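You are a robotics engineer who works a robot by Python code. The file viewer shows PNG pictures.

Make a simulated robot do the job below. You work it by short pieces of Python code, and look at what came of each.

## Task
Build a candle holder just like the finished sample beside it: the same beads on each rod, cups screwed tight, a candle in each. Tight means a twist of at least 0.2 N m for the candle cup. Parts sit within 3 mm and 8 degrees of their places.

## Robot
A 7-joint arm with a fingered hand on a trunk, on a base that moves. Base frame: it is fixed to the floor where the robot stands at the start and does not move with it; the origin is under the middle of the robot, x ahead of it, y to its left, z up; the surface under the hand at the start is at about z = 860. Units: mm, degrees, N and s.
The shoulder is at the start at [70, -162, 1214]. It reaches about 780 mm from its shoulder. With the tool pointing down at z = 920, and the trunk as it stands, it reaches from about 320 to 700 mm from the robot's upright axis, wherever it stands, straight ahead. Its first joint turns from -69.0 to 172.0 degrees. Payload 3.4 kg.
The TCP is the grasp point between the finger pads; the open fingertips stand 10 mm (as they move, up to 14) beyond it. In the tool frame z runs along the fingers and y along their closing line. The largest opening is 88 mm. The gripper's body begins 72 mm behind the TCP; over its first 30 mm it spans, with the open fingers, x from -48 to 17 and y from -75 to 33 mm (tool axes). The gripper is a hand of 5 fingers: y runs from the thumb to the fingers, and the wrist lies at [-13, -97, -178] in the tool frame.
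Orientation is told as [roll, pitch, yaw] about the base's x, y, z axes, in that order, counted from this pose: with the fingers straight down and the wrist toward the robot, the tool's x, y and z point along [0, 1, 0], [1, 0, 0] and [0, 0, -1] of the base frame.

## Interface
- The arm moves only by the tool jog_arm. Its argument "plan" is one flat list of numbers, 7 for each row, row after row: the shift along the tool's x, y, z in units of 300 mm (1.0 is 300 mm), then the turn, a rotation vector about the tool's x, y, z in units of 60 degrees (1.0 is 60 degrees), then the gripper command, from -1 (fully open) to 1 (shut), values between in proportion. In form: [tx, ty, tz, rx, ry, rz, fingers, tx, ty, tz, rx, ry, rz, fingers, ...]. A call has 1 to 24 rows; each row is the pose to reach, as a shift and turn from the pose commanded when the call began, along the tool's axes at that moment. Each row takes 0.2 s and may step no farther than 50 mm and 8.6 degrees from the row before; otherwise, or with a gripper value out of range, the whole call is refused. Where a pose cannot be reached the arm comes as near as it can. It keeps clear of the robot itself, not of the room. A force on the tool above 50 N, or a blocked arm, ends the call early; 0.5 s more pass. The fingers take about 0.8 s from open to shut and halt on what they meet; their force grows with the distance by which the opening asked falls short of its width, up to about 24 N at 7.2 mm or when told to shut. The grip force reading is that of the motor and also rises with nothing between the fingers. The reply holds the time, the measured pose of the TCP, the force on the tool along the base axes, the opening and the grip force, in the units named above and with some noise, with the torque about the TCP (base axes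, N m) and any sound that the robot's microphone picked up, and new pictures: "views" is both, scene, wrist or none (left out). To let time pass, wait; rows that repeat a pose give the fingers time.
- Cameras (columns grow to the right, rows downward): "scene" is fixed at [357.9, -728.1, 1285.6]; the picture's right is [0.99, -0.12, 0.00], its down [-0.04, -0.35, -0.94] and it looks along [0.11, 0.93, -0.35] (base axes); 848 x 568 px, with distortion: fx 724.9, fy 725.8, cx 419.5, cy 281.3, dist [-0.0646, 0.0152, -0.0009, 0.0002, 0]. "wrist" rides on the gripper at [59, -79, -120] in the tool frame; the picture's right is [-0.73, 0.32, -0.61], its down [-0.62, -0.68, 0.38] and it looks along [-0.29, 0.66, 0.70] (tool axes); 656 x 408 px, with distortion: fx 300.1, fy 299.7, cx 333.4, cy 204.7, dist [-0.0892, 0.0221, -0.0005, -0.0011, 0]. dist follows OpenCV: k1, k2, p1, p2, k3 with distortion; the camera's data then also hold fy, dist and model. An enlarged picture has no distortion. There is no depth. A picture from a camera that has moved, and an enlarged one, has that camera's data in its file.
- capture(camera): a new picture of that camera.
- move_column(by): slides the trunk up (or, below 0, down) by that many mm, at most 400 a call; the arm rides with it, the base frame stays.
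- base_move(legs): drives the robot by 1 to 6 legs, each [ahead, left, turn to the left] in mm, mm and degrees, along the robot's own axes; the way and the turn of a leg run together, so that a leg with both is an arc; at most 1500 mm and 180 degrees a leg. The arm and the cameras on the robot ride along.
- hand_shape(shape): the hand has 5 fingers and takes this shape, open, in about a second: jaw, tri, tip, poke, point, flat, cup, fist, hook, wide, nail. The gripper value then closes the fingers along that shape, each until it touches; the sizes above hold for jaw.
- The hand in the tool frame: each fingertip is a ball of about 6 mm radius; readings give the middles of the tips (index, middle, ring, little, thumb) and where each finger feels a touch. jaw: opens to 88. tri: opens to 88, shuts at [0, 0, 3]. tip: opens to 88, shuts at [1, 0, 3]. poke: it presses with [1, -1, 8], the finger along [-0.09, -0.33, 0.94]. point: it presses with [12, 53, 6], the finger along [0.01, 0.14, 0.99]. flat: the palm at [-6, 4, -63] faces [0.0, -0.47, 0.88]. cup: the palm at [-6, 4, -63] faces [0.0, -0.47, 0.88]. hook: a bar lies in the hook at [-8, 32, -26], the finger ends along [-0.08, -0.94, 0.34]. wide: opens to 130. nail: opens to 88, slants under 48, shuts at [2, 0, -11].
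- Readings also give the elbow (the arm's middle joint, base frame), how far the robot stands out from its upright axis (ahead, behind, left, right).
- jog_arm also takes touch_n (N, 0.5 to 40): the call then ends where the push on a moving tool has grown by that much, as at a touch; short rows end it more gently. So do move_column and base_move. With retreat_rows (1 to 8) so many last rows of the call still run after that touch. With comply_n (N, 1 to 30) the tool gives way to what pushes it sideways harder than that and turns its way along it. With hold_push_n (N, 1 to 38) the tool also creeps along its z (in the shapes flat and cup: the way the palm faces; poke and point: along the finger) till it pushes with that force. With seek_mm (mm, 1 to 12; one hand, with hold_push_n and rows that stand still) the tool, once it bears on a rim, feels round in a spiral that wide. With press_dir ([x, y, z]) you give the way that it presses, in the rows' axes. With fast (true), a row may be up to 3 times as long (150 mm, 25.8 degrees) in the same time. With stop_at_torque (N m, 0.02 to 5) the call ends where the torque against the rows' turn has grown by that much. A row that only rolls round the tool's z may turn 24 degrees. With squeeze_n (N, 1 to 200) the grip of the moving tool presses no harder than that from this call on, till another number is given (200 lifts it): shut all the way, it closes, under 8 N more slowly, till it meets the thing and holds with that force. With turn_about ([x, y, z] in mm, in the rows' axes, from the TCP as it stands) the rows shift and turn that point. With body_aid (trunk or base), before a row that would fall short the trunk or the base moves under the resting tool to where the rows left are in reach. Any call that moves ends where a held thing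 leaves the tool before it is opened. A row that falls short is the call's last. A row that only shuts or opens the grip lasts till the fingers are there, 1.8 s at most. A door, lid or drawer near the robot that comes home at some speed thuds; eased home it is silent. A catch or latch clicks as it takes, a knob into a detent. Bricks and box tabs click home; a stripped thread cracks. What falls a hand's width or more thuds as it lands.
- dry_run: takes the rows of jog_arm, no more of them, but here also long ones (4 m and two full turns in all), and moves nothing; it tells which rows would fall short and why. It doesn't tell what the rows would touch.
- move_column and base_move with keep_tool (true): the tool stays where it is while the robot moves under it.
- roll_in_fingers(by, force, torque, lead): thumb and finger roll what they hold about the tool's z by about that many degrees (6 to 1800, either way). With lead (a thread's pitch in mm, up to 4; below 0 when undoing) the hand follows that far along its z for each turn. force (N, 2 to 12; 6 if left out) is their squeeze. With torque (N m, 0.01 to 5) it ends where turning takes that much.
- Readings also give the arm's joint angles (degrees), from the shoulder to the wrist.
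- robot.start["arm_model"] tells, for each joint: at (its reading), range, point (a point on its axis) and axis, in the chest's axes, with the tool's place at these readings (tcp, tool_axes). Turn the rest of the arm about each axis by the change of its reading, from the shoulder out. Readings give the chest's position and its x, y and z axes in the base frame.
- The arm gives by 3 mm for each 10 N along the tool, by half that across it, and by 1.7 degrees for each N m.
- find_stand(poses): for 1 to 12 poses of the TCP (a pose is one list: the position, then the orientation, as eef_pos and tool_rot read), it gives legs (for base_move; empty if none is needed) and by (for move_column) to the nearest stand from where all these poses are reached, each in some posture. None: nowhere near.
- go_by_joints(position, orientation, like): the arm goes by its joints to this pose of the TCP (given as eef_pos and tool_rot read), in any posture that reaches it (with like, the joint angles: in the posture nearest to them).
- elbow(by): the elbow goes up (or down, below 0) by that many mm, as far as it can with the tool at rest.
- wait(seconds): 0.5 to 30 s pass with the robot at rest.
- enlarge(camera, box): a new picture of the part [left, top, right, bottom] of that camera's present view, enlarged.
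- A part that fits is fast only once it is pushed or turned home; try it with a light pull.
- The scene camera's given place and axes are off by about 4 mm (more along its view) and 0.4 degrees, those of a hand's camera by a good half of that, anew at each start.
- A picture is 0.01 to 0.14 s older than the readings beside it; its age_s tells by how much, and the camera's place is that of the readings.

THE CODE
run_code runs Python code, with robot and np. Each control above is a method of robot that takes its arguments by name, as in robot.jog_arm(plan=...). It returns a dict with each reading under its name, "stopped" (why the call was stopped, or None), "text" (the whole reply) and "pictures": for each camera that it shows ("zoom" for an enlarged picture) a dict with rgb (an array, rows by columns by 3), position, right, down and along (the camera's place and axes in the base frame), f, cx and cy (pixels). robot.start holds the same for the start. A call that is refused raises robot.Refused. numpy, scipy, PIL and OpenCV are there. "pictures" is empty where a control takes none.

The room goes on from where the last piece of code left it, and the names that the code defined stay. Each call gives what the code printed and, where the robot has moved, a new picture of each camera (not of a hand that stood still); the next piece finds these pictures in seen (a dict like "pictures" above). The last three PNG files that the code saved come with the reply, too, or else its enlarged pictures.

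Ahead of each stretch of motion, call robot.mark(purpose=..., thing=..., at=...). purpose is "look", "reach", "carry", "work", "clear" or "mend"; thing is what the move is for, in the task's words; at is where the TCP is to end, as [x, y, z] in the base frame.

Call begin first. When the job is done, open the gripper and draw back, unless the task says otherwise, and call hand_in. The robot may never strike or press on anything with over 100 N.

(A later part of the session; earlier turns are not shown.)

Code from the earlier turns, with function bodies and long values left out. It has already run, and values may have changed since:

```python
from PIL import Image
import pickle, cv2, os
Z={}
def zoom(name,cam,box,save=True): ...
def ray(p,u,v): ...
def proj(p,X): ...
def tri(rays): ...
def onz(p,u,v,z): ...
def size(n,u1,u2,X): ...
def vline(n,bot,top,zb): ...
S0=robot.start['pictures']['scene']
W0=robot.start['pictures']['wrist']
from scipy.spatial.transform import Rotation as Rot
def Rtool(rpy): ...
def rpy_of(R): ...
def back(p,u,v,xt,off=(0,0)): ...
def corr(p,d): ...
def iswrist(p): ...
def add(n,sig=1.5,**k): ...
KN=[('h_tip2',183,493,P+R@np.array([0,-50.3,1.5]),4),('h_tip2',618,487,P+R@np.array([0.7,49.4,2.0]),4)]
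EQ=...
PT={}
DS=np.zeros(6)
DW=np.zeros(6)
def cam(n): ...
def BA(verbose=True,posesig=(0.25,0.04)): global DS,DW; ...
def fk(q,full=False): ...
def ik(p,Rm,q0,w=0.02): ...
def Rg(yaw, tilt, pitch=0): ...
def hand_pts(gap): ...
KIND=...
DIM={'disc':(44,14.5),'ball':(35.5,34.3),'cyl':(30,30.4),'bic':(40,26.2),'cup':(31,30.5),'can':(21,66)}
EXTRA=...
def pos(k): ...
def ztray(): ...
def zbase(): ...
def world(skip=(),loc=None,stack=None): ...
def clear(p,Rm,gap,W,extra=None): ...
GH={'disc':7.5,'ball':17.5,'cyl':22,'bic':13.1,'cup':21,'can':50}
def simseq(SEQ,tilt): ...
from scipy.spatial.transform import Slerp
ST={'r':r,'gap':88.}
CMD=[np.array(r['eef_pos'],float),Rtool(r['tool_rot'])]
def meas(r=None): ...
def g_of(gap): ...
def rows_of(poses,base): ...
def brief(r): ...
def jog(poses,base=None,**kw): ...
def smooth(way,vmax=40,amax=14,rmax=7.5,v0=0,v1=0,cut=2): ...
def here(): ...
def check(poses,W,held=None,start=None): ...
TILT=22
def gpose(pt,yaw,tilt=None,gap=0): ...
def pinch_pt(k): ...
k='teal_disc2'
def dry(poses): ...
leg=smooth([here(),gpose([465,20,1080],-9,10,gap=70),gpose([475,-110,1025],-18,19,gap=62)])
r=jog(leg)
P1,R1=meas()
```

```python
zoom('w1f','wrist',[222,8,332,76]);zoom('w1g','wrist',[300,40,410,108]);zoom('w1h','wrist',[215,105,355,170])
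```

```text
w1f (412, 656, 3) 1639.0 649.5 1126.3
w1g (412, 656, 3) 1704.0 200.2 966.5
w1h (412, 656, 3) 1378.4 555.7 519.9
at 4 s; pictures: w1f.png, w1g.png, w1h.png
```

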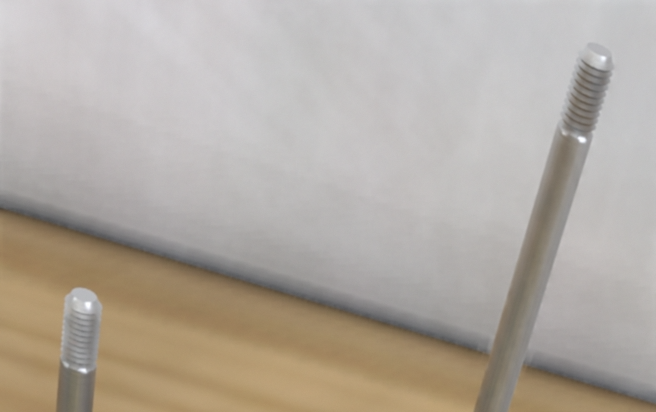

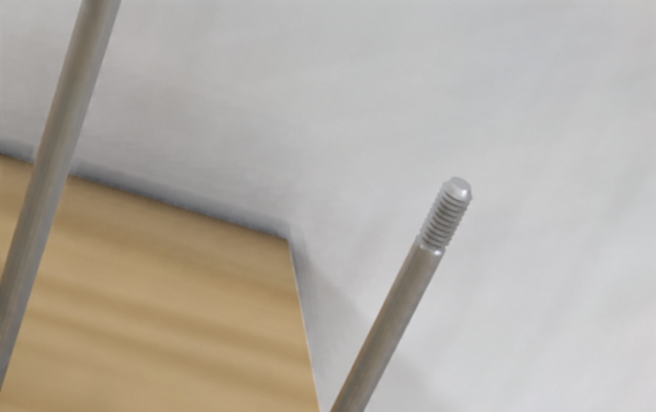

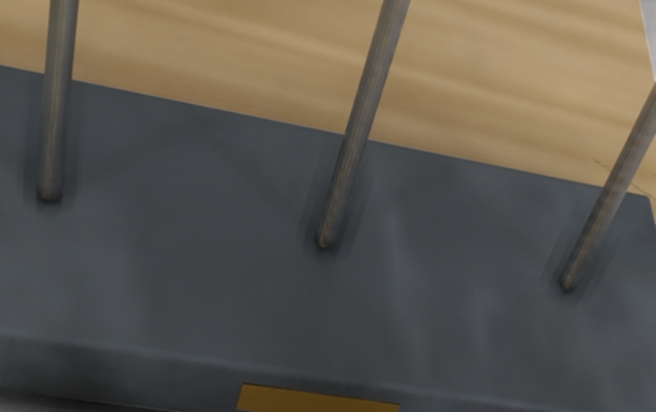

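```python
add('w1f',2,rodA=(83,295),rodB=(598,50));add('w1g',2,rodC=(459,184));add('w1h',2,rodA0=(49,194),rodB0=(324,241),rodC0=(567,285))
add('w1b',1.0,white_ball=(158,280),yel_disc2=(342.5,316),white_cyl=(471.5,236),red_cyl=(431,116.5),can1=(195,37),can2=(382,65))
add('w1c',1.0,yel_disc1=(311.5,233),teal_disc2=(514,227),tray_fl=(601,348))
add('w1d',1.2,cup2=(281,89),cup3=(486,115),teal_disc1=(202,299),red_bic=(432,297))
add('w1e',1.5,yel_bic=(441.5,226),wood1=(32,233))
add('s_d',2,can1=(463,270),can2=(567,387));add('s_red',2,can3=(481,173));add('s_f',2,can3=(62,224))
EQ[2].append('red_cyl');EQ.append(['can1','can2','can3'])
PT['red_cyl']=EXTRA['red_cyl'].copy();PT['can3']=EXTRA['can3'].copy()
KN+=[('h1',176,404,P1+R1@np.array(r['fingertips'][4]),5),('h1',648,443,P1+R1@np.array(r['fingertips'][0]),5)]
BA()
```

```text
DS [ 3.56 -0.81 -4.88  0.28 -0.04 -0.01] [1.36 0.94 1.04 0.07 0.1  0.09] 
DW [ 0.93  0.23  7.66 -0.25 -0.01  0.05] [1.17 0.66 0.5  0.11 0.08 0.1 ] cost 22.261295089985815
blue_ball [483.4 109.6 916.1] [0.7 1.1 0.7]
blue_disc [420.8 103.  896.3] [0.6 1.1 0.7]
can1 [566.2 -55.9 948.4] [0.7 1.1 0.7]
can2 [ 572.9 -113.   948.4] [0.7 1.  0.7]
can3 [ 579.6 -170.3  948.4] [0.8 1.3 0.7]
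cup1 [546.5 116.6 912.4] [0.8 1.2 0.7]
cup2 [553.2  59.1 912.5] [0.7 1.1 0.7]
cup3 [559.5   1.7 912.4] [0.7 1.1 0.7]
red_bic [496.4  -5.5 908.2] [0.6 1.1 0.7]
red_cyl [ 583.7 -140.7  912.2] [0.9 1.  0.7]
red_disc [413.5 159.9 896.3] [0.7 1.  0.7]
rodA [676.8 -21.1 996.2] [0.8 1.2 0.7]
rodA0 [677.  -21.2 897.2] [0.9 1.2 0.8]
rodB [ 688.2  -89.9 1055.9] [0.8 1.2 0.7]
rodB0 [688.3 -89.9 897.2] [0.8 1.1 0.8]
rodC [ 699.5 -158.5 1022.1] [0.8 1.1 0.7]
rodC0 [ 699.7 -158.7  897.2] [0.9 1.1 0.8]
swA [ 638.   206.4 1072.8] [0.8 1.3 0.8]
swB [ 649.3  137.6 1133. ] [0.7 1.2 0.7]
swC [ 660.7   68.7 1098.7] [0.7 1.2 0.7]
teal_cyl [476.6 166.9 912.2] [0.7 1.1 0.7]
teal_disc1 [489.9  52.4 896.4] [0.6 1.1 0.7]
teal_disc2 [ 452.4 -185.   896.4] [0.6 0.9 0.7]
tray_bl [379.3 186.6 881. ] [0.7 1.1 0.8]
tray_fl [ 426.6 -218.6  880.9] [0.6 0.9 0.7]
tray_fr [ 613.  -196.3  880.9] [1.  1.4 0.8]
white_ball [503.  -63.  916.2] [0.6 1.  0.7]
white_cyl [ 538.3 -158.3  912.2] [0.7 1.  0.7]
wood1 [426.4  44.6 916.2] [0.6 1.  0.7]
wood2 [540.  174.2 916.1] [0.8 1.2 0.7]
yel_bic [433.2 -12.8 908.3] [0.5 1.  0.7]
yel_disc1 [ 446.  -127.6  896.4] [0.6 1.  0.7]
yel_disc2 [ 509.3 -120.5  896.4] [0.6 1.  0.7]
res s_a tray_bl [-1.9  3.3]
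res w_b tray_bl [ 0.3 -1.9]
at 4 s; pictures: none, as the robot has not moved
```

```python
def camrel(p,r=None):
    Pm,Rm=meas(r)
    with np.printoptions(precision=4): print(Rm.T@(p['position']-Pm),Rm.T@p['along'],Rm.T@p['right'])
camrel(Z['w1f']);camrel(Z['w1b']);camrel(W0,robot.start)
print(proj(cam('w1b'),P1+R1@np.array(r['fingertips'][0])),proj(cam('w1c'),P1+R1@np.array(r['fingertips'][4])))
pre=gpose(pinch_pt(k)+[0,0,32],-22,gap=60)
leg=smooth([here(),gpose(pinch_pt(k)+[0,0,80],-22,gap=60),pre])
print(check(leg,world()),dry(leg))
r=jog(leg)
def look(name,camname,X,half):
    p=cam(robot.capture(camera=camname)['pictures'][camname]);u,v=proj(p,X)
    Wd,Hd=(848,568) if camname=='scene' else (656,408)
    hw=half;hh=half*Hd/Wd
    u=np.clip(u,hw,Wd-hw);v=np.clip(v,hh,Hd-hh)
    z=robot.enlarge(camera=camname,box=[int(u-hw),int(v-hh),int(u+hw),int(v+hh)])['pictures']['zoom'];Z[name]=z;return z
def mark_img(name,pts=(),circles=(),save=None):
    c=cam(name);im=np.ascontiguousarray(Z[name]['rgb']).copy()
    for X in pts:
        u,v=proj(c,X);cv2.drawMarker(im,(int(round(u)),int(round(v))),(255,0,255),cv2.MARKER_CROSS,9,1)
    for C,rad in circles:
        for u,v in proj(c,np.array([np.array(C)+rad*np.array([np.cos(a),np.sin(a),0]) for a in np.linspace(0,2*np.pi,48)])):
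            cv2.circle(im,(int(round(u)),int(round(v))),0,(0,255,0),-1)
    Image.fromarray(im).save((save or name)+'.png')
def tipsW(r=None):
    r=r or ST['r'];Pm,Rm=meas(r);return [Pm+Rm@np.array(r['fingertips'][i]) for i in (0,4)]
look('w2','wrist',pos(k),90);mark_img('w2',[pos(k)]+tipsW(),[(pos(k)-[0,0,7.5],22)]);print(proj(cam('w2'),pos(k)))
look('s2','scene',pos(k)+[0,0,10],75);mark_img('s2',[pos(k)]+tipsW());print(proj(cam('s2'),np.array(tipsW())))
camrel(Z['w2'])
```

```text
[  58.9079  -79.1334 -121.8455] [-0.2899  0.6568  0.696 ] [-0.7272  0.3217 -0.6063]
[  58.9079  -79.1334 -121.8455] [-0.2899  0.6568  0.696 ] [-0.7272  0.3217 -0.6063]
[  59.4503  -79.3967 -121.1964] [-0.2931  0.6561  0.6955] [-0.7247  0.322  -0.6091]
[485.1 107. ] [299.6 145. ]
(np.float64(22.9), 'teal_disc2', 6) every row is in reach
t 5.8 pos [450.8, -186.4, 922.5] rot [21.9, 0.1, -22.2] F [-0.7, -0.3, 0.2] T [0.02, -0.01, -0.01] gap 60.1 grip 0.1  
  | joints allow a turn about the tool's z of: [360.0, -90.0]
  tips [-0.9, 36.1, 2.3] [-0.8, -36.6, 3.1] q [86.1, 65.3, -117.6, 129.1, -158.7, 56.6, -58.9]
  meas-cmd [-1.5 -0.  -1. ] [-0.1  0.1 -0.2]
[333.  202.4]
[[643.7 254.3]
 [201.7 186.2]]
[  59.1499  -78.9649 -120.9267] [-0.2883  0.6592  0.6945] [-0.7266  0.3219 -0.6071]
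at 6 s; pictures: scene, wrist, w2.png, s2.png
```

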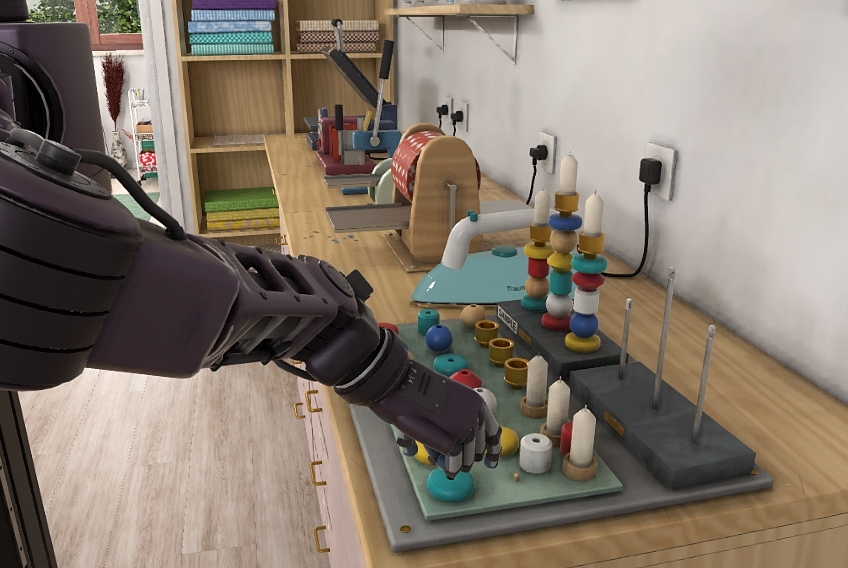

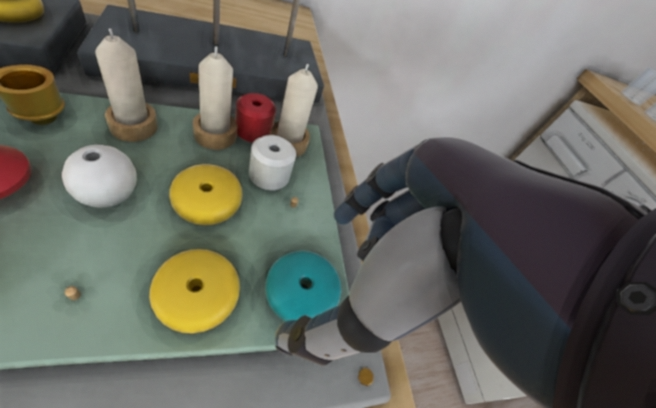

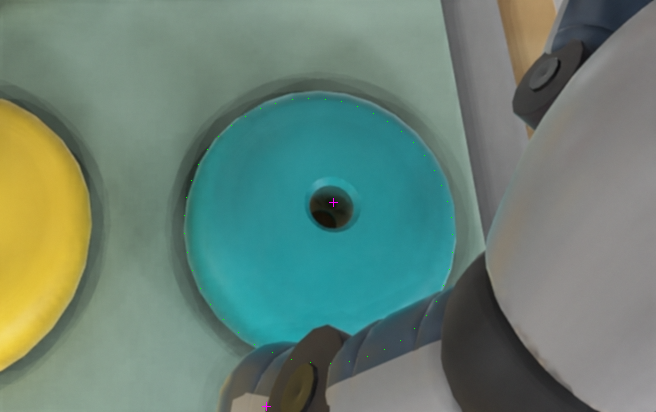

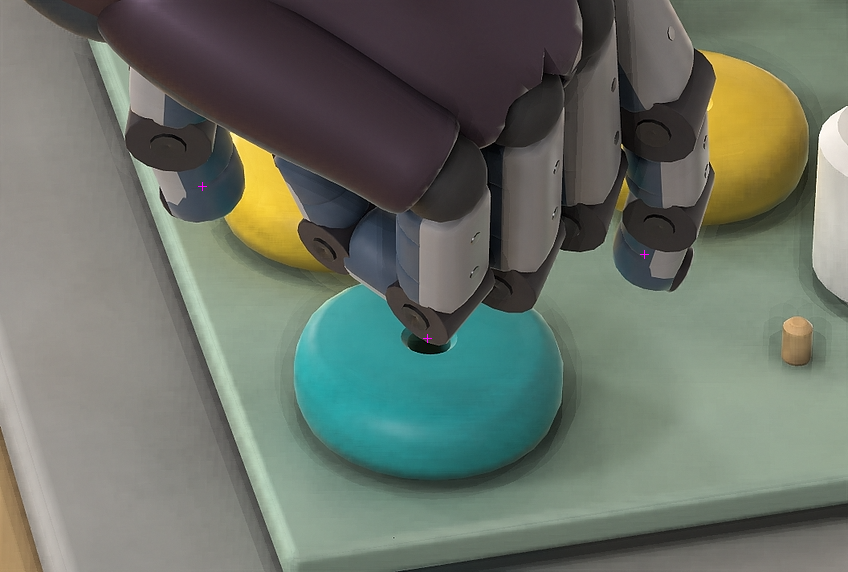

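```python
MOUNT=[]
def addmount(p,r):
    Pm,Rm=meas(r);A=np.array([p['right'],p['down'],p['along']]).T
    MOUNT.append((Rm.T@(p['position']-Pm),Rot.from_matrix(Rm.T@A)))
addmount(W0,robot.start);addmount(Z['w2'],r)
MOUNT.append((R1.T@(Z['w1b']['position']-P1),Rot.from_matrix(R1.T@np.array([Z['w1b'][a] for a in('right','down','along')]).T)))
def toolpose(p):
    t=np.mean([m[0] for m in MOUNT],0);Rm=Rot.concatenate([m[1] for m in MOUNT]).mean().as_matrix()
    A=Rot.from_matrix(np.array([p['right'],p['down'],p['along']]).T).as_matrix();Rt=A@Rm.T
    return p['position']-Rt@t,Rt
print(toolpose(Z['w2'])[0],rpy_of(toolpose(Z['w2'])[1]))
tw=tipsW()
look('w2i','wrist',tw[0],55);mark_img('w2i',tw);look('w2t','wrist',tw[1],55);mark_img('w2t',tw)
print(proj(cam('w2i'),tw[0]),proj(cam('w2t'),tw[1]),Z['w2i']['f'],Z['w2t']['f'])
for i in range(3):
    c=robot.capture(camera='wrist');print({k:c[k] for k in c if k in('eef_pos','tool_rot','fingertips')},c['pictures']['wrist']['position'])
look('w2c','wrist',pos('red_cyl'),110);mark_img('w2c',[pos(j) for j in ('red_cyl','white_cyl','can2','can3')])
```

```text
[ 451.4 -186.2  922.3] [ 22.   -0.  -22.2]
[327.7 207.6] [334.1 201.8] 1776.7 1662.8
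{} [ 381.6 -147.6 1056.9]
{} [ 381.6 -147.6 1056.9]
{} [ 381.6 -147.6 1056.9]
at 6 s; pictures: w2i.png, w2t.png, w2c.png
```

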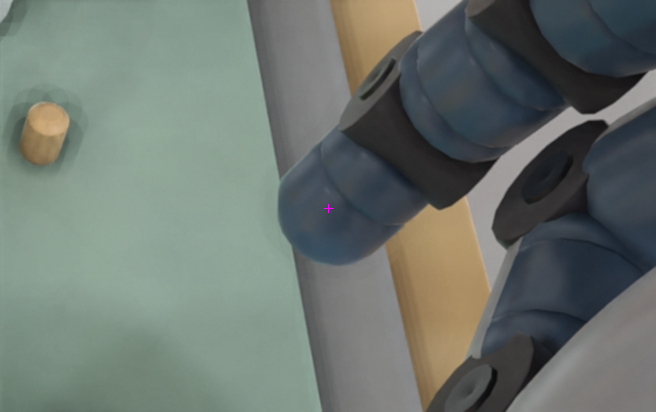

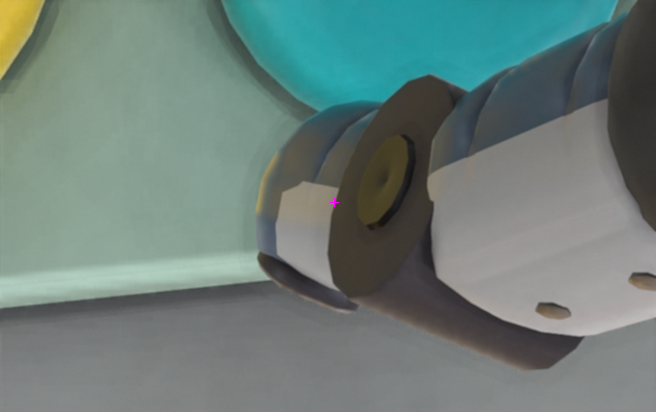

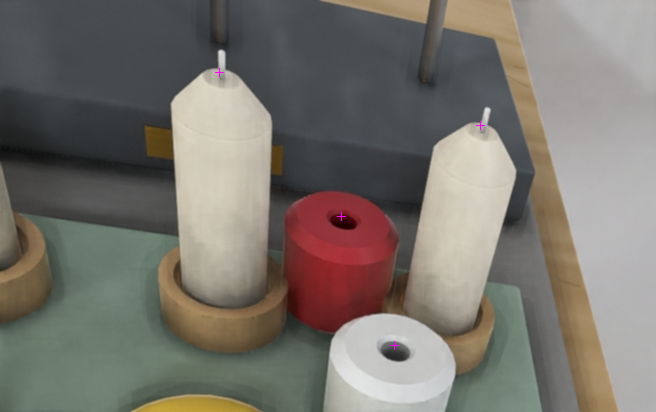

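```python
add('w2',1.5,teal_disc2=(333,203));add('w2c',1.2,red_cyl=(343,219),white_cyl=(395,349),can2=(221,75),can3=(483,128))
KN+=[('w2i',337,207,tw[0],8),('w2t',336,195,tw[1],10)]
BA(False);print(DS,DW,PT['teal_disc2'],PT['rodA'],ztray())
G=np.array([-0.5,-0.4,3.0]);DIM['disc']=(44,15.2);DIM['ball']=(35.5,35);DIM['cyl']=(30,31);DIM['bic']=(40,27);GH.update(disc=7.7,bic=13.5,ball=17.5)
def truepose():
    p=robot.capture(camera='wrist')['pictures']['wrist'];addmount(p,ST['r']);return toolpose(p)
def line(a,b,steps):
    """poses from a to b at the given cumulative fractions"""
    sl=Slerp([0,1],Rot.from_matrix([a[1],b[1]]))
    return [(a[0]+(b[0]-a[0])*t,sl(min(t,1)).as_matrix(),a[2]+(b[2]-a[2])*t) for t in steps]
b=toolpose(Z['w2']);tg=gpose(pinch_pt(k),-22,gap=56)
r=jog(line(b+(60,),tg,[.25,.6,.85,1]),base=b)
b=truepose();print('err',b[0]-tg[0])
look('w3','wrist',pos(k),90);mark_img('w3',[pos(k)]+tipsW(),[(pos(k)-[0,0,7.5],22)])
look('s3','scene',pos(k),75);mark_img('s3',[pos(k)]+tipsW())
```

```text
[ 3.8 -1.1 -5.6  0.3 -0.1 -0. ] [ 0.4  0.1  7.3 -0.2 -0.1  0. ] [ 452.6 -184.5  895.9] [677.5 -20.  996. ] 880.5006272791626
t 7.8 pos [453.5, -185.4, 893.0] rot [21.9, 0.0, -22.2] F [0.5, -0.2, -0.1] T [0.02, -0.01, 0.01] gap 55.1 grip 0.1  
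  | joints allow a turn about the tool's z of: [360.0, 0.0]
  tips [0.6, 33.5, 2.4] [-0.3, -35.2, 3.2] q [81.0, 63.0, -117.4, 125.4, -164.0, 55.1, -55.7]
  meas-cmd [-0.1 -0.1  0.4] [-0.1  0.  -0.4]
err [1.4 0.9 1.5]
at 8 s; pictures: scene, wrist, w3.png, s3.png
```

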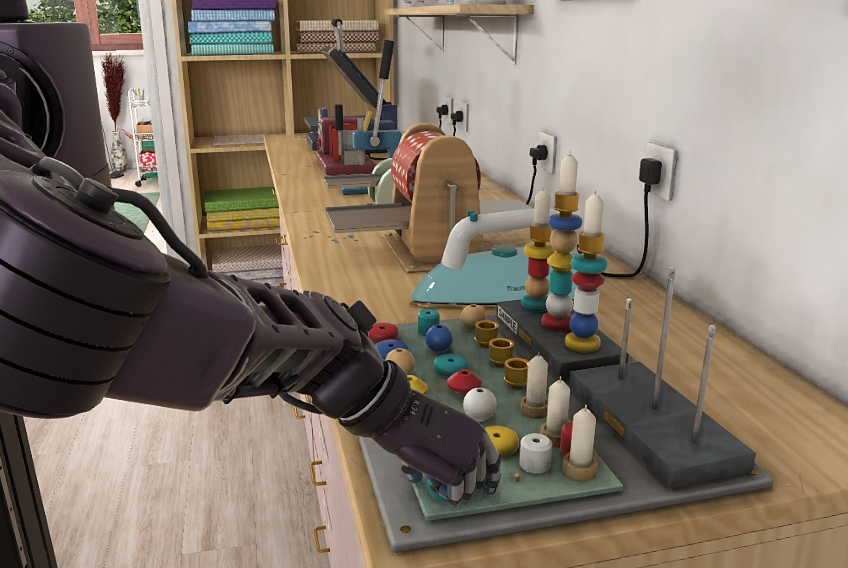

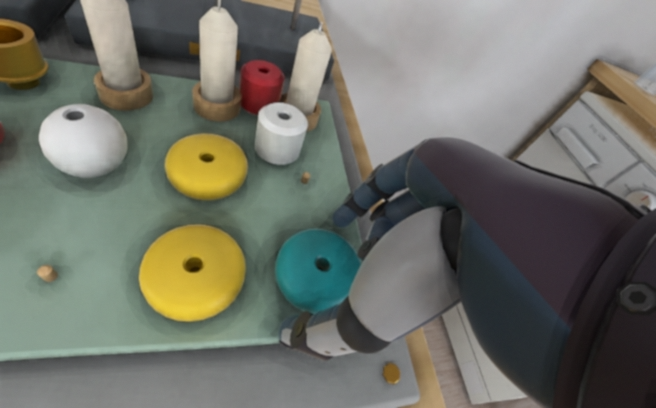

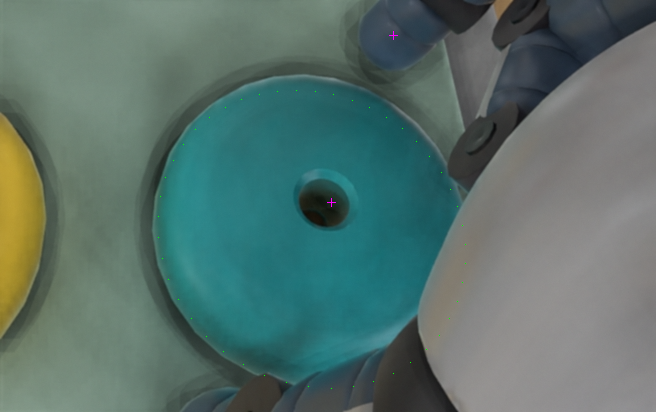

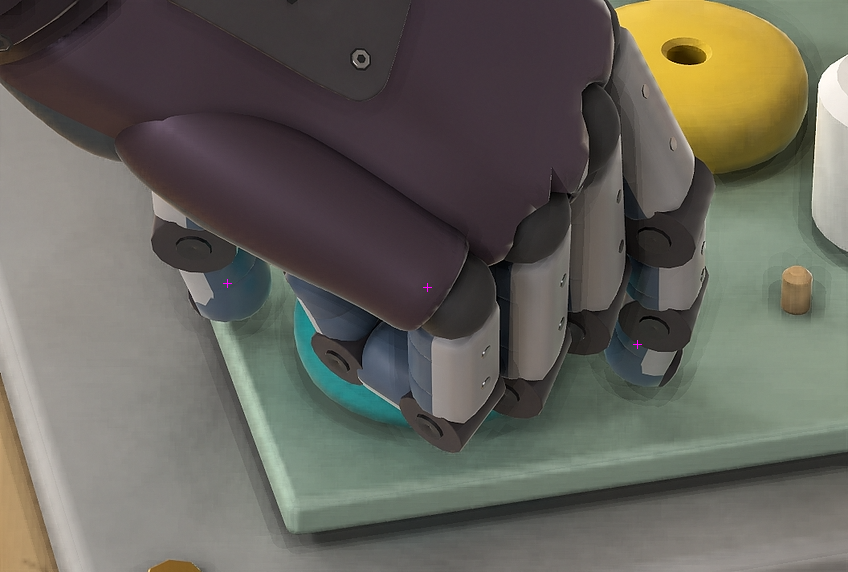

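```python
p=CMD[0]+[-1,-0.4,-1]
r=jog([(p,CMD[1],52),(p,CMD[1],0)],squeeze_n=8)
b=truepose();print('err',b[0]-tg[0]);print(r['text'])
look('w3','wrist',pos(k),90);mark_img('w3',[pos(k)]+tipsW(),[(pos(k)-[0,0,7.5],22)])
look('s3','scene',pos(k),75);mark_img('s3',[pos(k)]+tipsW())
```

```text
t 9.4 pos [452.3, -186.0, 891.8] rot [21.9, 0.0, -22.2] F [-0.4, -0.2, 0.0] T [-0.01, 0.0, 0.0] gap 36.2 grip 7.7  
  | touch: [[0.5, 18.8, 2.6], -, -, -, [-0.9, -23.5, 1.2]]
  | joints allow a turn about the tool's z of: [360.0, 0.0]
  tips [0.3, 23.6, 2.6] [-0.2, -27.3, 2.6] q [80.7, 63.1, -117.4, 125.5, -164.4, 55.1, -55.5]
  meas-cmd [-0.3 -0.3  0.2] [-0.1  0.  -0.4]
err [-1.   0.   0.3]
time: 9.4
eef_pos: [452.3, -186.0, 891.8]
tool_rot: [21.9, 0.0, -22.2]
wrist_force: [-0.4, -0.2, 0.0]
ft_torque: [-0.01, 0.0, 0.0]
finger_gap: 36.2
grip_force: 7.7
shape: tip
fingertips: [[0.3, 23.6, 2.6], [-6.5, -3.6, -44.2], [-21.0, -6.2, -50.2], [-29.2, -5.9, -54.7], [-0.2, -27.3, 2.6]]
touch: [[0.5, 18.8, 2.6], -, -, -, [-0.9, -23.5, 1.2]]
joint angles: [80.7, 63.1, -117.4, 125.5, -164.4, 55.1, -55.5]
elbow: [225.5, -425.9, 1178.6]
joints allow a turn about the tool's z of: [360.0, 0.0]
trunk travel left (down, up): [-700.0, 240.0]
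robot x, y, heading: [2.1, -1.9, 0.2]
stands out: [492.0, 261.0, 261.0, 498.0]
chest position: [0.5, -3.2, 1216.1]
chest axes: [[1.0, 0.0, -0.0005], [0.0, 1.0, 0.002], [0.0005, -0.002, 1.0]]
at 9 s; pictures: scene, wrist, w3.png, s3.png
```

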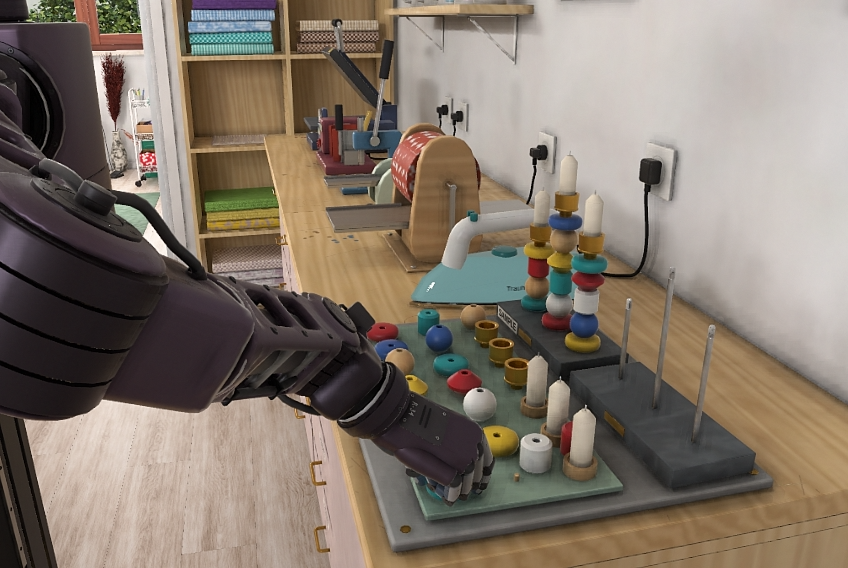

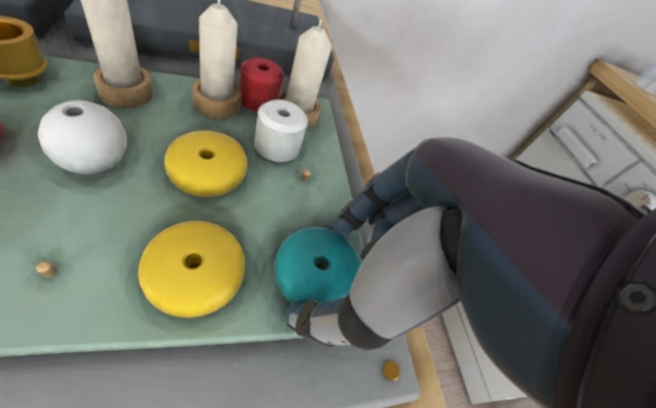

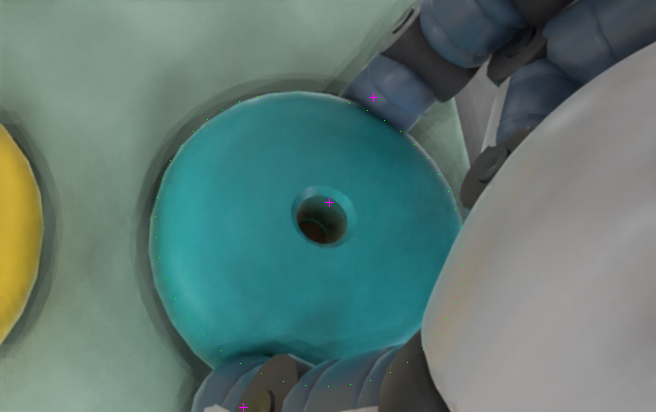

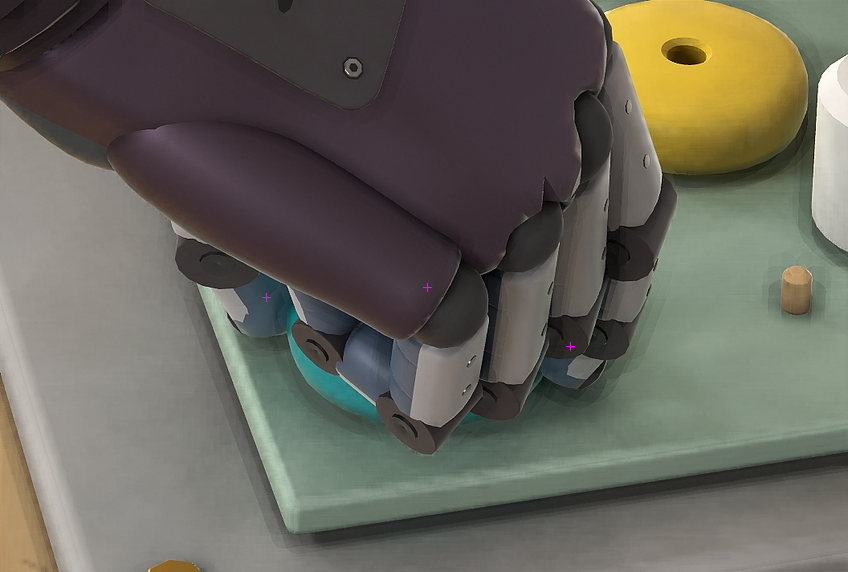

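```python
def mount():
    return np.mean([m[0] for m in MOUNT],0),Rot.concatenate([m[1] for m in MOUNT]).mean().as_matrix()
def camtool(name):
    """the corrected wrist camera of picture `name`, expressed in the tool frame"""
    p=dict(Z[name]);t,A=mount();p['position']=t;p['right'],p['down'],p['along']=A.T;return corr(p,DW)
def hole_tool(name,u,v,up,h):
    o,d=ray(camtool(name),u,v);return o+d*((h-(o-G)@up)/(d@up))
UP=Rg(0,TILT).T@[0,0,1.]
H=hole_tool('w3',324,216,UP,7.5);print(H,H-UP*7.5)
def rodtop(rd): return PT['rod'+rd].copy()
def carry_way(k,rd,yaw,hover=8,Gc=None,tilt=None,lift=30):
    Gc=G if Gc is None else Gc
    Rm=Rg(yaw,TILT if tilt is None else tilt);end=rodtop(rd)+[0,0,GH[KIND[k]]+hover]
    a=here();c0=a[0]+a[1]@Gc
    e=(end-Rm@Gc,Rm,0)
    dirn=(end-c0)*[1,1,0];L=np.linalg.norm(dirn);dirn/=L
    sl=Slerp([0,1],Rot.from_matrix([a[1],Rm]))
    m1=c0+dirn*L*.25;m1[2]=max(985,c0[2]+80)
    m2=end-dirn*45+[0,0,14]
    return [a,(a[0]+[0,0,lift],a[1],0),(m1-sl(.35).as_matrix()@Gc,sl(.35).as_matrix(),0),(m2-Rm@Gc,Rm,0),(e[0]+[0,0,12],Rm,0),e]
Gc=H-UP*7.5
leg=smooth(carry_way(k,'A',-36,Gc=Gc),amax=12)
for p in leg: print(p[0],rpy_of(p[1]))
print(check(leg[1:],world([k]),held=k,start=leg[0]),dry(leg))
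```

```text
[ 2.5 -1.8 -3.9] [-0.3 -1.8  3.1]
[ 452.6 -185.7  898.5] [ 22.    0.  -21.8]
[ 455.1 -183.9  916.6] [ 22.    0.  -22.1]
[ 469.5 -173.5  940.7] [ 22.    0.  -23.3]
[ 492.5 -156.8  966.7] [ 22.    0.  -25.3]
[ 519.8 -137.   985.4] [ 22.    0.  -27.4]
[ 549.  -115.8  999.1] [ 22.    0.  -29.5]
[ 579.1  -93.9 1009.4] [ 22.    0.  -31.6]
[ 609.5  -71.8 1018.2] [ 22.    0.  -33.7]
[ 640.2  -49.6 1025.5] [ 22.    0.  -35.4]
[ 664.4  -31.9 1027.3] [ 22.   0. -36.]
[ 678.   -22.1 1021.5] [ 22.   0. -36.]
[ 678.4  -21.8 1014.6] [ 22.   0. -36.]
(np.float64(8.0), 'rodA', 10) every row is in reach
at 9 s; pictures: scene, wrist
```

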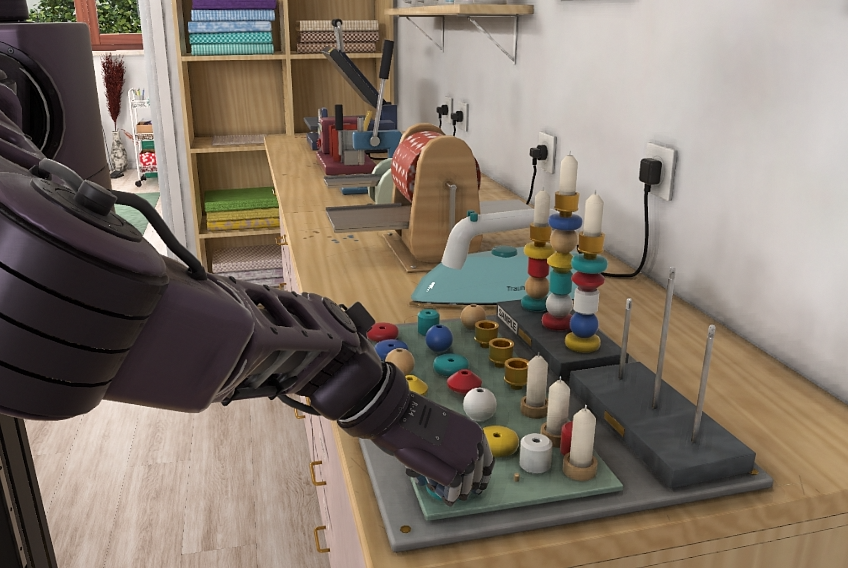

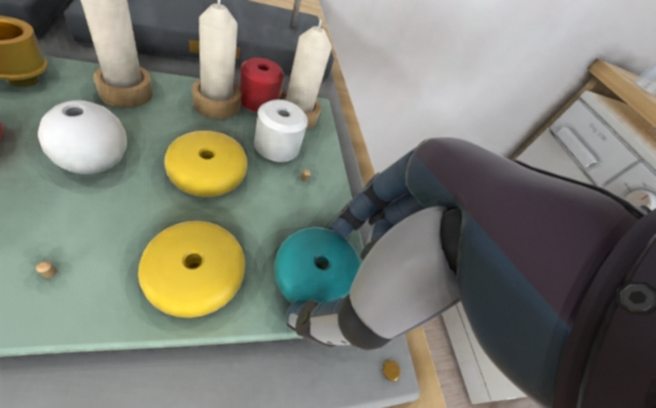

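```python
robot.mark(purpose='carry',thing='teal disc bead',at=[float(x) for x in np.r_[rodtop('A')[:2],zbase()+8]])
way=carry_way(k,'A',-36,Gc=Gc,lift=40,hover=10)
leg=smooth(way[:4],amax=12)
print(check(leg[1:],world([k]),held=k,start=leg[0]),dry(leg))
r=jog(leg)
look('w4','wrist',rodtop('A'),60);mark_img('w4',[rodtop('A')]);print(proj(cam('w4'),rodtop('A')))
b=truepose();print(b[0]-CMD[0])
look('w4b','wrist',CMD[0],90);print(proj(camtool('w4b'),H));mark_img('w4b',[b[0]+b[1]@H])
look('s4','scene',(CMD[0]+rodtop('A'))/2,75);mark_img('s4',[rodtop('A'),CMD[0]+CMD[1]@H]+tipsW(),[(CMD[0]+CMD[1]@Gc,22)])
```

```text
(np.float64(14.2), 'yel_disc1', 0) every row is in reach
t 12.4 pos [643.1, -49.2, 1032.0] rot [21.9, 0.1, -36.2] F [-0.1, 0.6, 0.0] T [0.01, -0.01, 0.01] gap 35.6 grip 7.7  
  | touch: [[0.2, 18.3, 3.0], -, -, -, [-0.2, -23.4, 2.3]]
  | joints allow a turn about the tool's z of: [60.0, -140.0]
  tips [-1.1, 21.4, 2.4] [-1.0, -26.2, 1.7] q [96.1, 23.8, -103.9, 84.9, -126.1, 68.4, -64.0]
  meas-cmd [ 1.1 -1.   1.4] [-0.   0.1 -0.2]
[339.1 203.5]
[ 1.1 -0.7 -0.9]
[328.9 192.3]
at 12 s; pictures: scene, wrist, w4.png, w4b.png, s4.png
```

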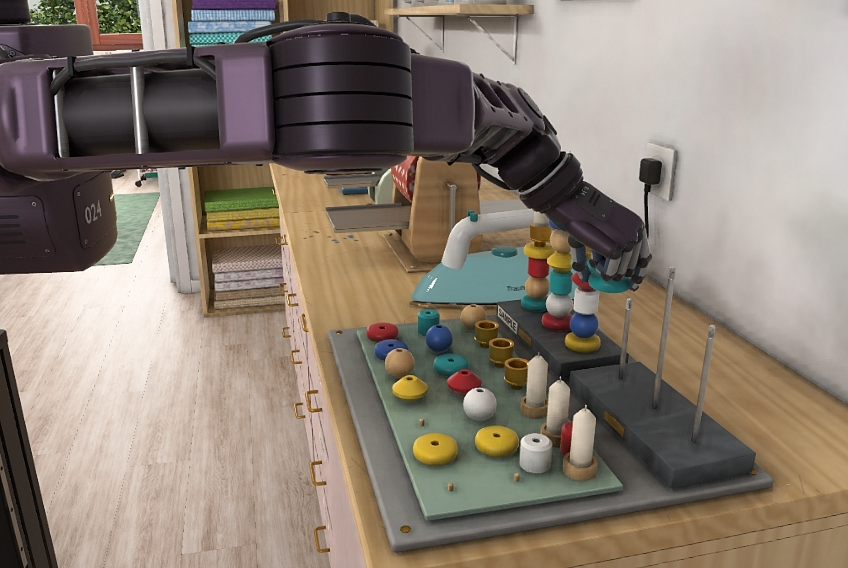

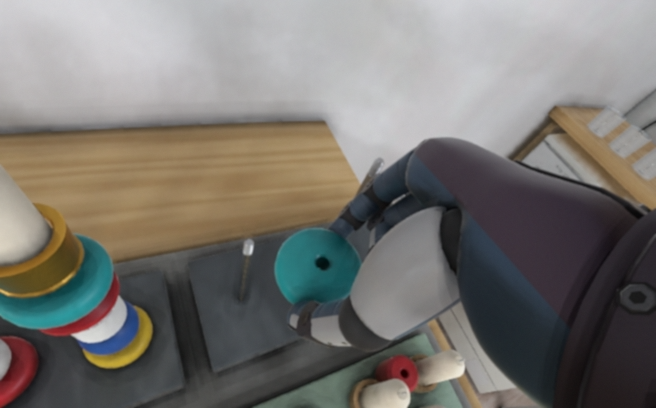

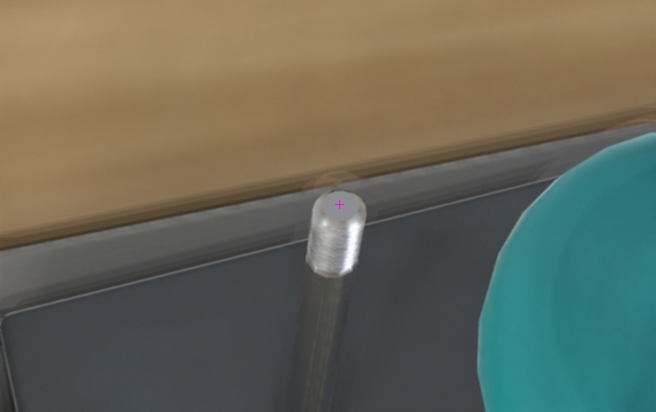

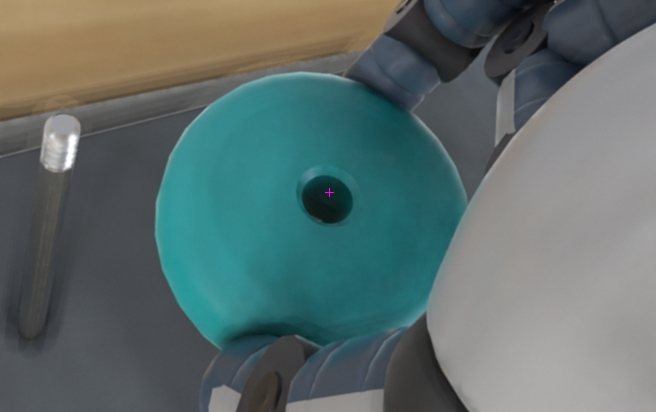

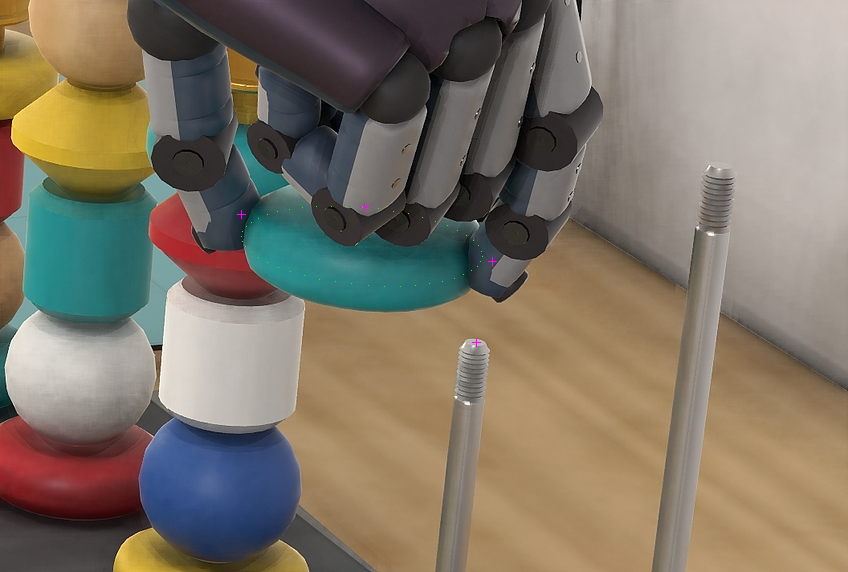

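```python
add('w4',2,rodA=(340,204));BA(False);print(DS,DW,PT['rodA'])
H=hole_tool('w4b',328,195,UP,7.5);Gc=H-UP*7.5;print(Gc)
Rp=Rg(-36,TILT);e=rodtop('A')+[0,0,7.7+8]-Rp@Gc
leg=smooth([here(),(e+[0,0,14],Rp,0),(e,Rp,0)],amax=10)
print(check(leg,world([k]),held=k))
r=jog(leg)
b=truepose();print('cam-cmd',b[0]-CMD[0],'axis err',b[0]+b[1]@Gc-rodtop('A'))
def rodpts(rd,n=8): return [rodtop(rd)-[0,0,z] for z in np.linspace(0,rodtop(rd)[2]-zbase(),n)]
look('w5','wrist',CMD[0]-[0,0,20],110);mark_img('w5',[b[0]+b[1]@H]+rodpts('A'))
look('s5','scene',rodtop('A')+[0,0,10],71);mark_img('s5',[rodtop('A'),b[0]+b[1]@H],[(b[0]+b[1]@Gc,22)])
```

```text
[ 3.8 -1.  -5.5  0.3 -0.1 -0. ] [ 0.4  0.1  7.3 -0.2 -0.1  0. ] [677.4 -20.1 996. ]
[-0.3 -2.2  3.1]
(np.float64(8.0), 'rodA', 4)
t 13.8 pos [678.6, -22.3, 1014.6] rot [21.9, 0.2, -36.3] F [0.5, 0.4, 0.4] T [0.0, -0.01, 0.0] gap 35.6 grip 7.8  
  | touch: [[0.1, 18.9, 2.8], -, -, -, [-0.3, -23.3, 1.4]]
  | joints allow a turn about the tool's z of: [40.0, -60.0]
  tips [-1.1, 21.4, 2.4] [-1.0, -26.2, 1.7] q [92.7, 15.0, -103.5, 68.9, -124.6, 63.8, -69.4]
  meas-cmd [-0.1 -0.2 -0.1] [ 0.   0.2 -0.3]
cam-cmd [-0.2  0.1  0.5] axis err [-0.2  0.1 16.2]
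at 14 s; pictures: scene, wrist, w5.png, s5.png
```

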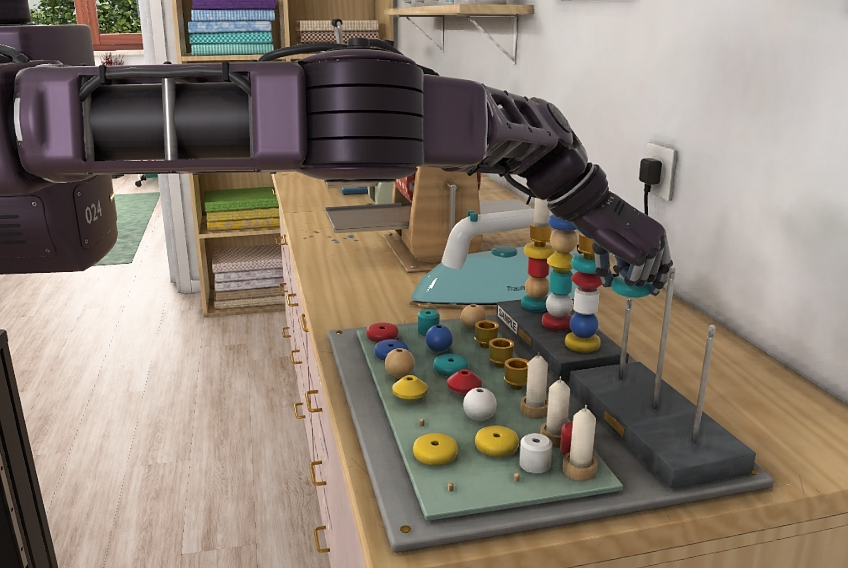

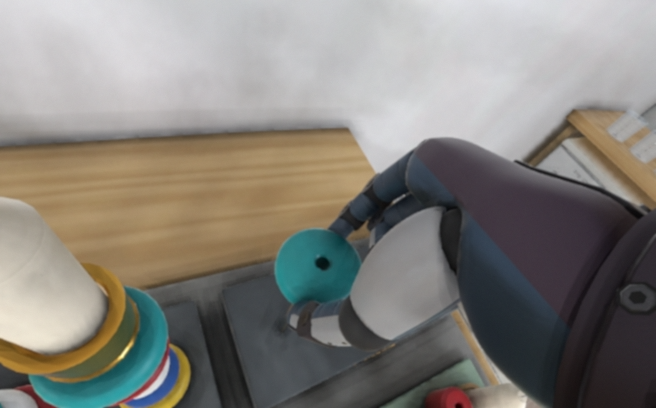

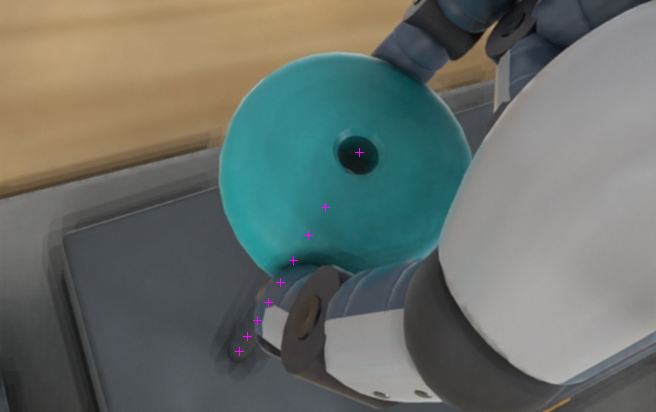

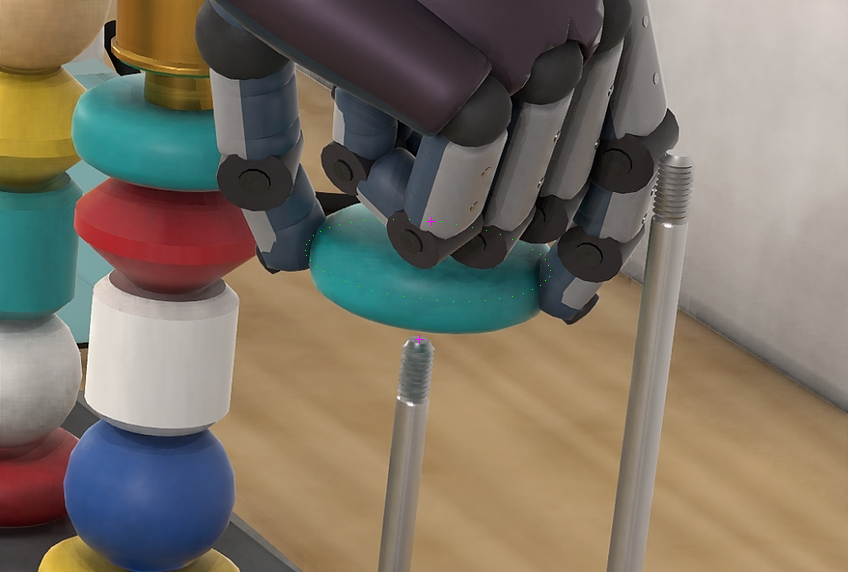

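```python
a=here();r=jog([(a[0]-[0,0,d],a[1],0) for d in (4,8,12,17,23,30)],touch_n=3)
b=truepose();print('cam-cmd',b[0]-CMD[0],'axis err',b[0]+b[1]@Gc-rodtop('A'))
look('w5','wrist',CMD[0],90);mark_img('w5',[b[0]+b[1]@H]+rodpts('A'));print(proj(camtool('w5'),H))
look('s5','scene',rodtop('A')+[0,0,-10],71);mark_img('s5',[rodtop('A'),b[0]+b[1]@H],[(b[0]+b[1]@Gc,22)])
```

```text
t 15.5 pos [677.1, -21.6, 983.3] rot [21.9, 0.1, -36.3] F [-0.1, 0.6, 0.3] T [-0.03, 0.01, 0.02] gap 35.6 grip 7.8  
  | touch: [[0.4, 18.9, 2.8], -, -, -, [-0.7, -23.2, 2.4]]
  | joints allow a turn about the tool's z of: [40.0, -110.0]
  tips [-1.1, 21.4, 2.4] [-1.0, -26.2, 1.7] q [89.6, 14.4, -104.7, 67.7, -127.4, 61.6, -67.4]
  meas-cmd [-1.6  0.5 -1.4] [-0.   0.1 -0.3]
cam-cmd [-0.4  0.5 -0.6] axis err [ -0.4   0.5 -14.9]
[324.6 204.2]
at 16 s; pictures: scene, wrist, w5.png, s5.png
```

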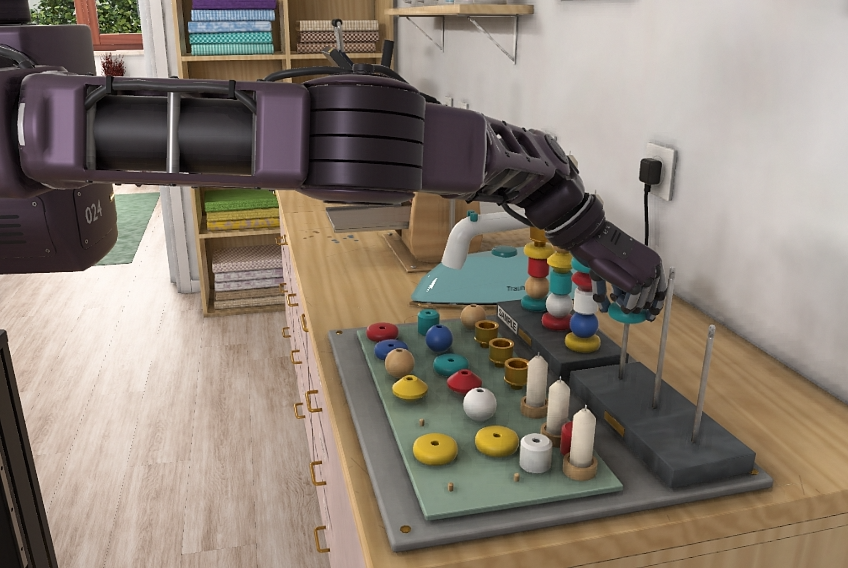

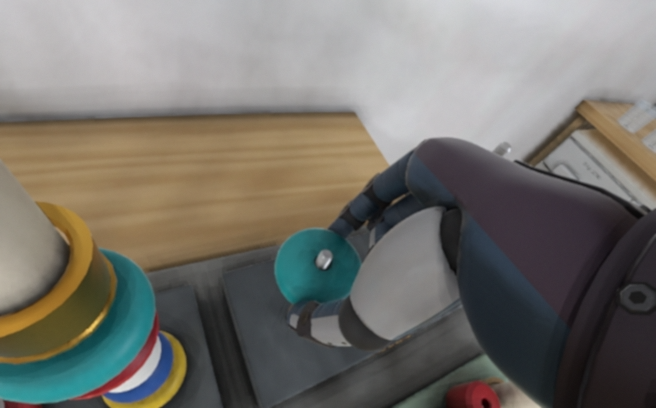

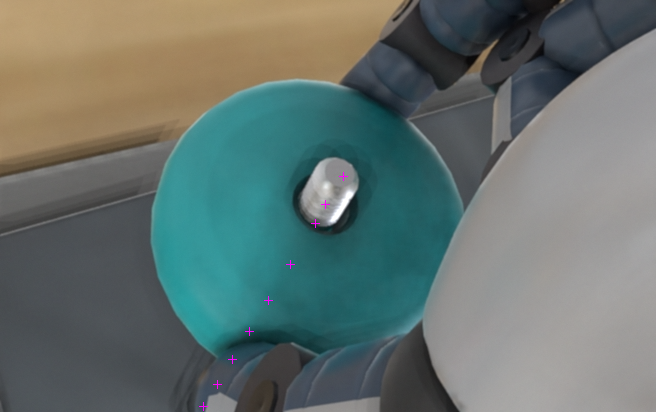

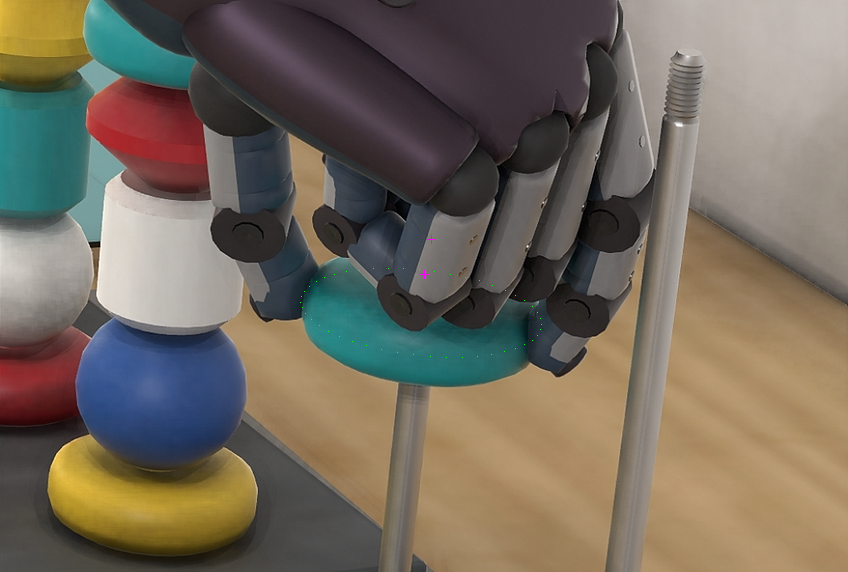

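```python
cp=Z['w5']['position'];print(cp,proj(cam(S0),cp))
look('s6','scene',cp,120);mark_img('s6',[cp])
a=here();zs=zbase()+7.6-(Rp@Gc)[2];print(zs,a[0])
print(check([(np.r_[a[0][:2],zs],a[1],44)],world([k,'rodA']),start=(a[0],a[1],44)))
```

```text
[ 620.7   33.6 1118.4] [573.2 180.5]
907.3769645379899 [678.7 -22.1 984.7]
(np.float64(11.0), 'rodB', 0)
at 16 s; pictures: s6.png
```

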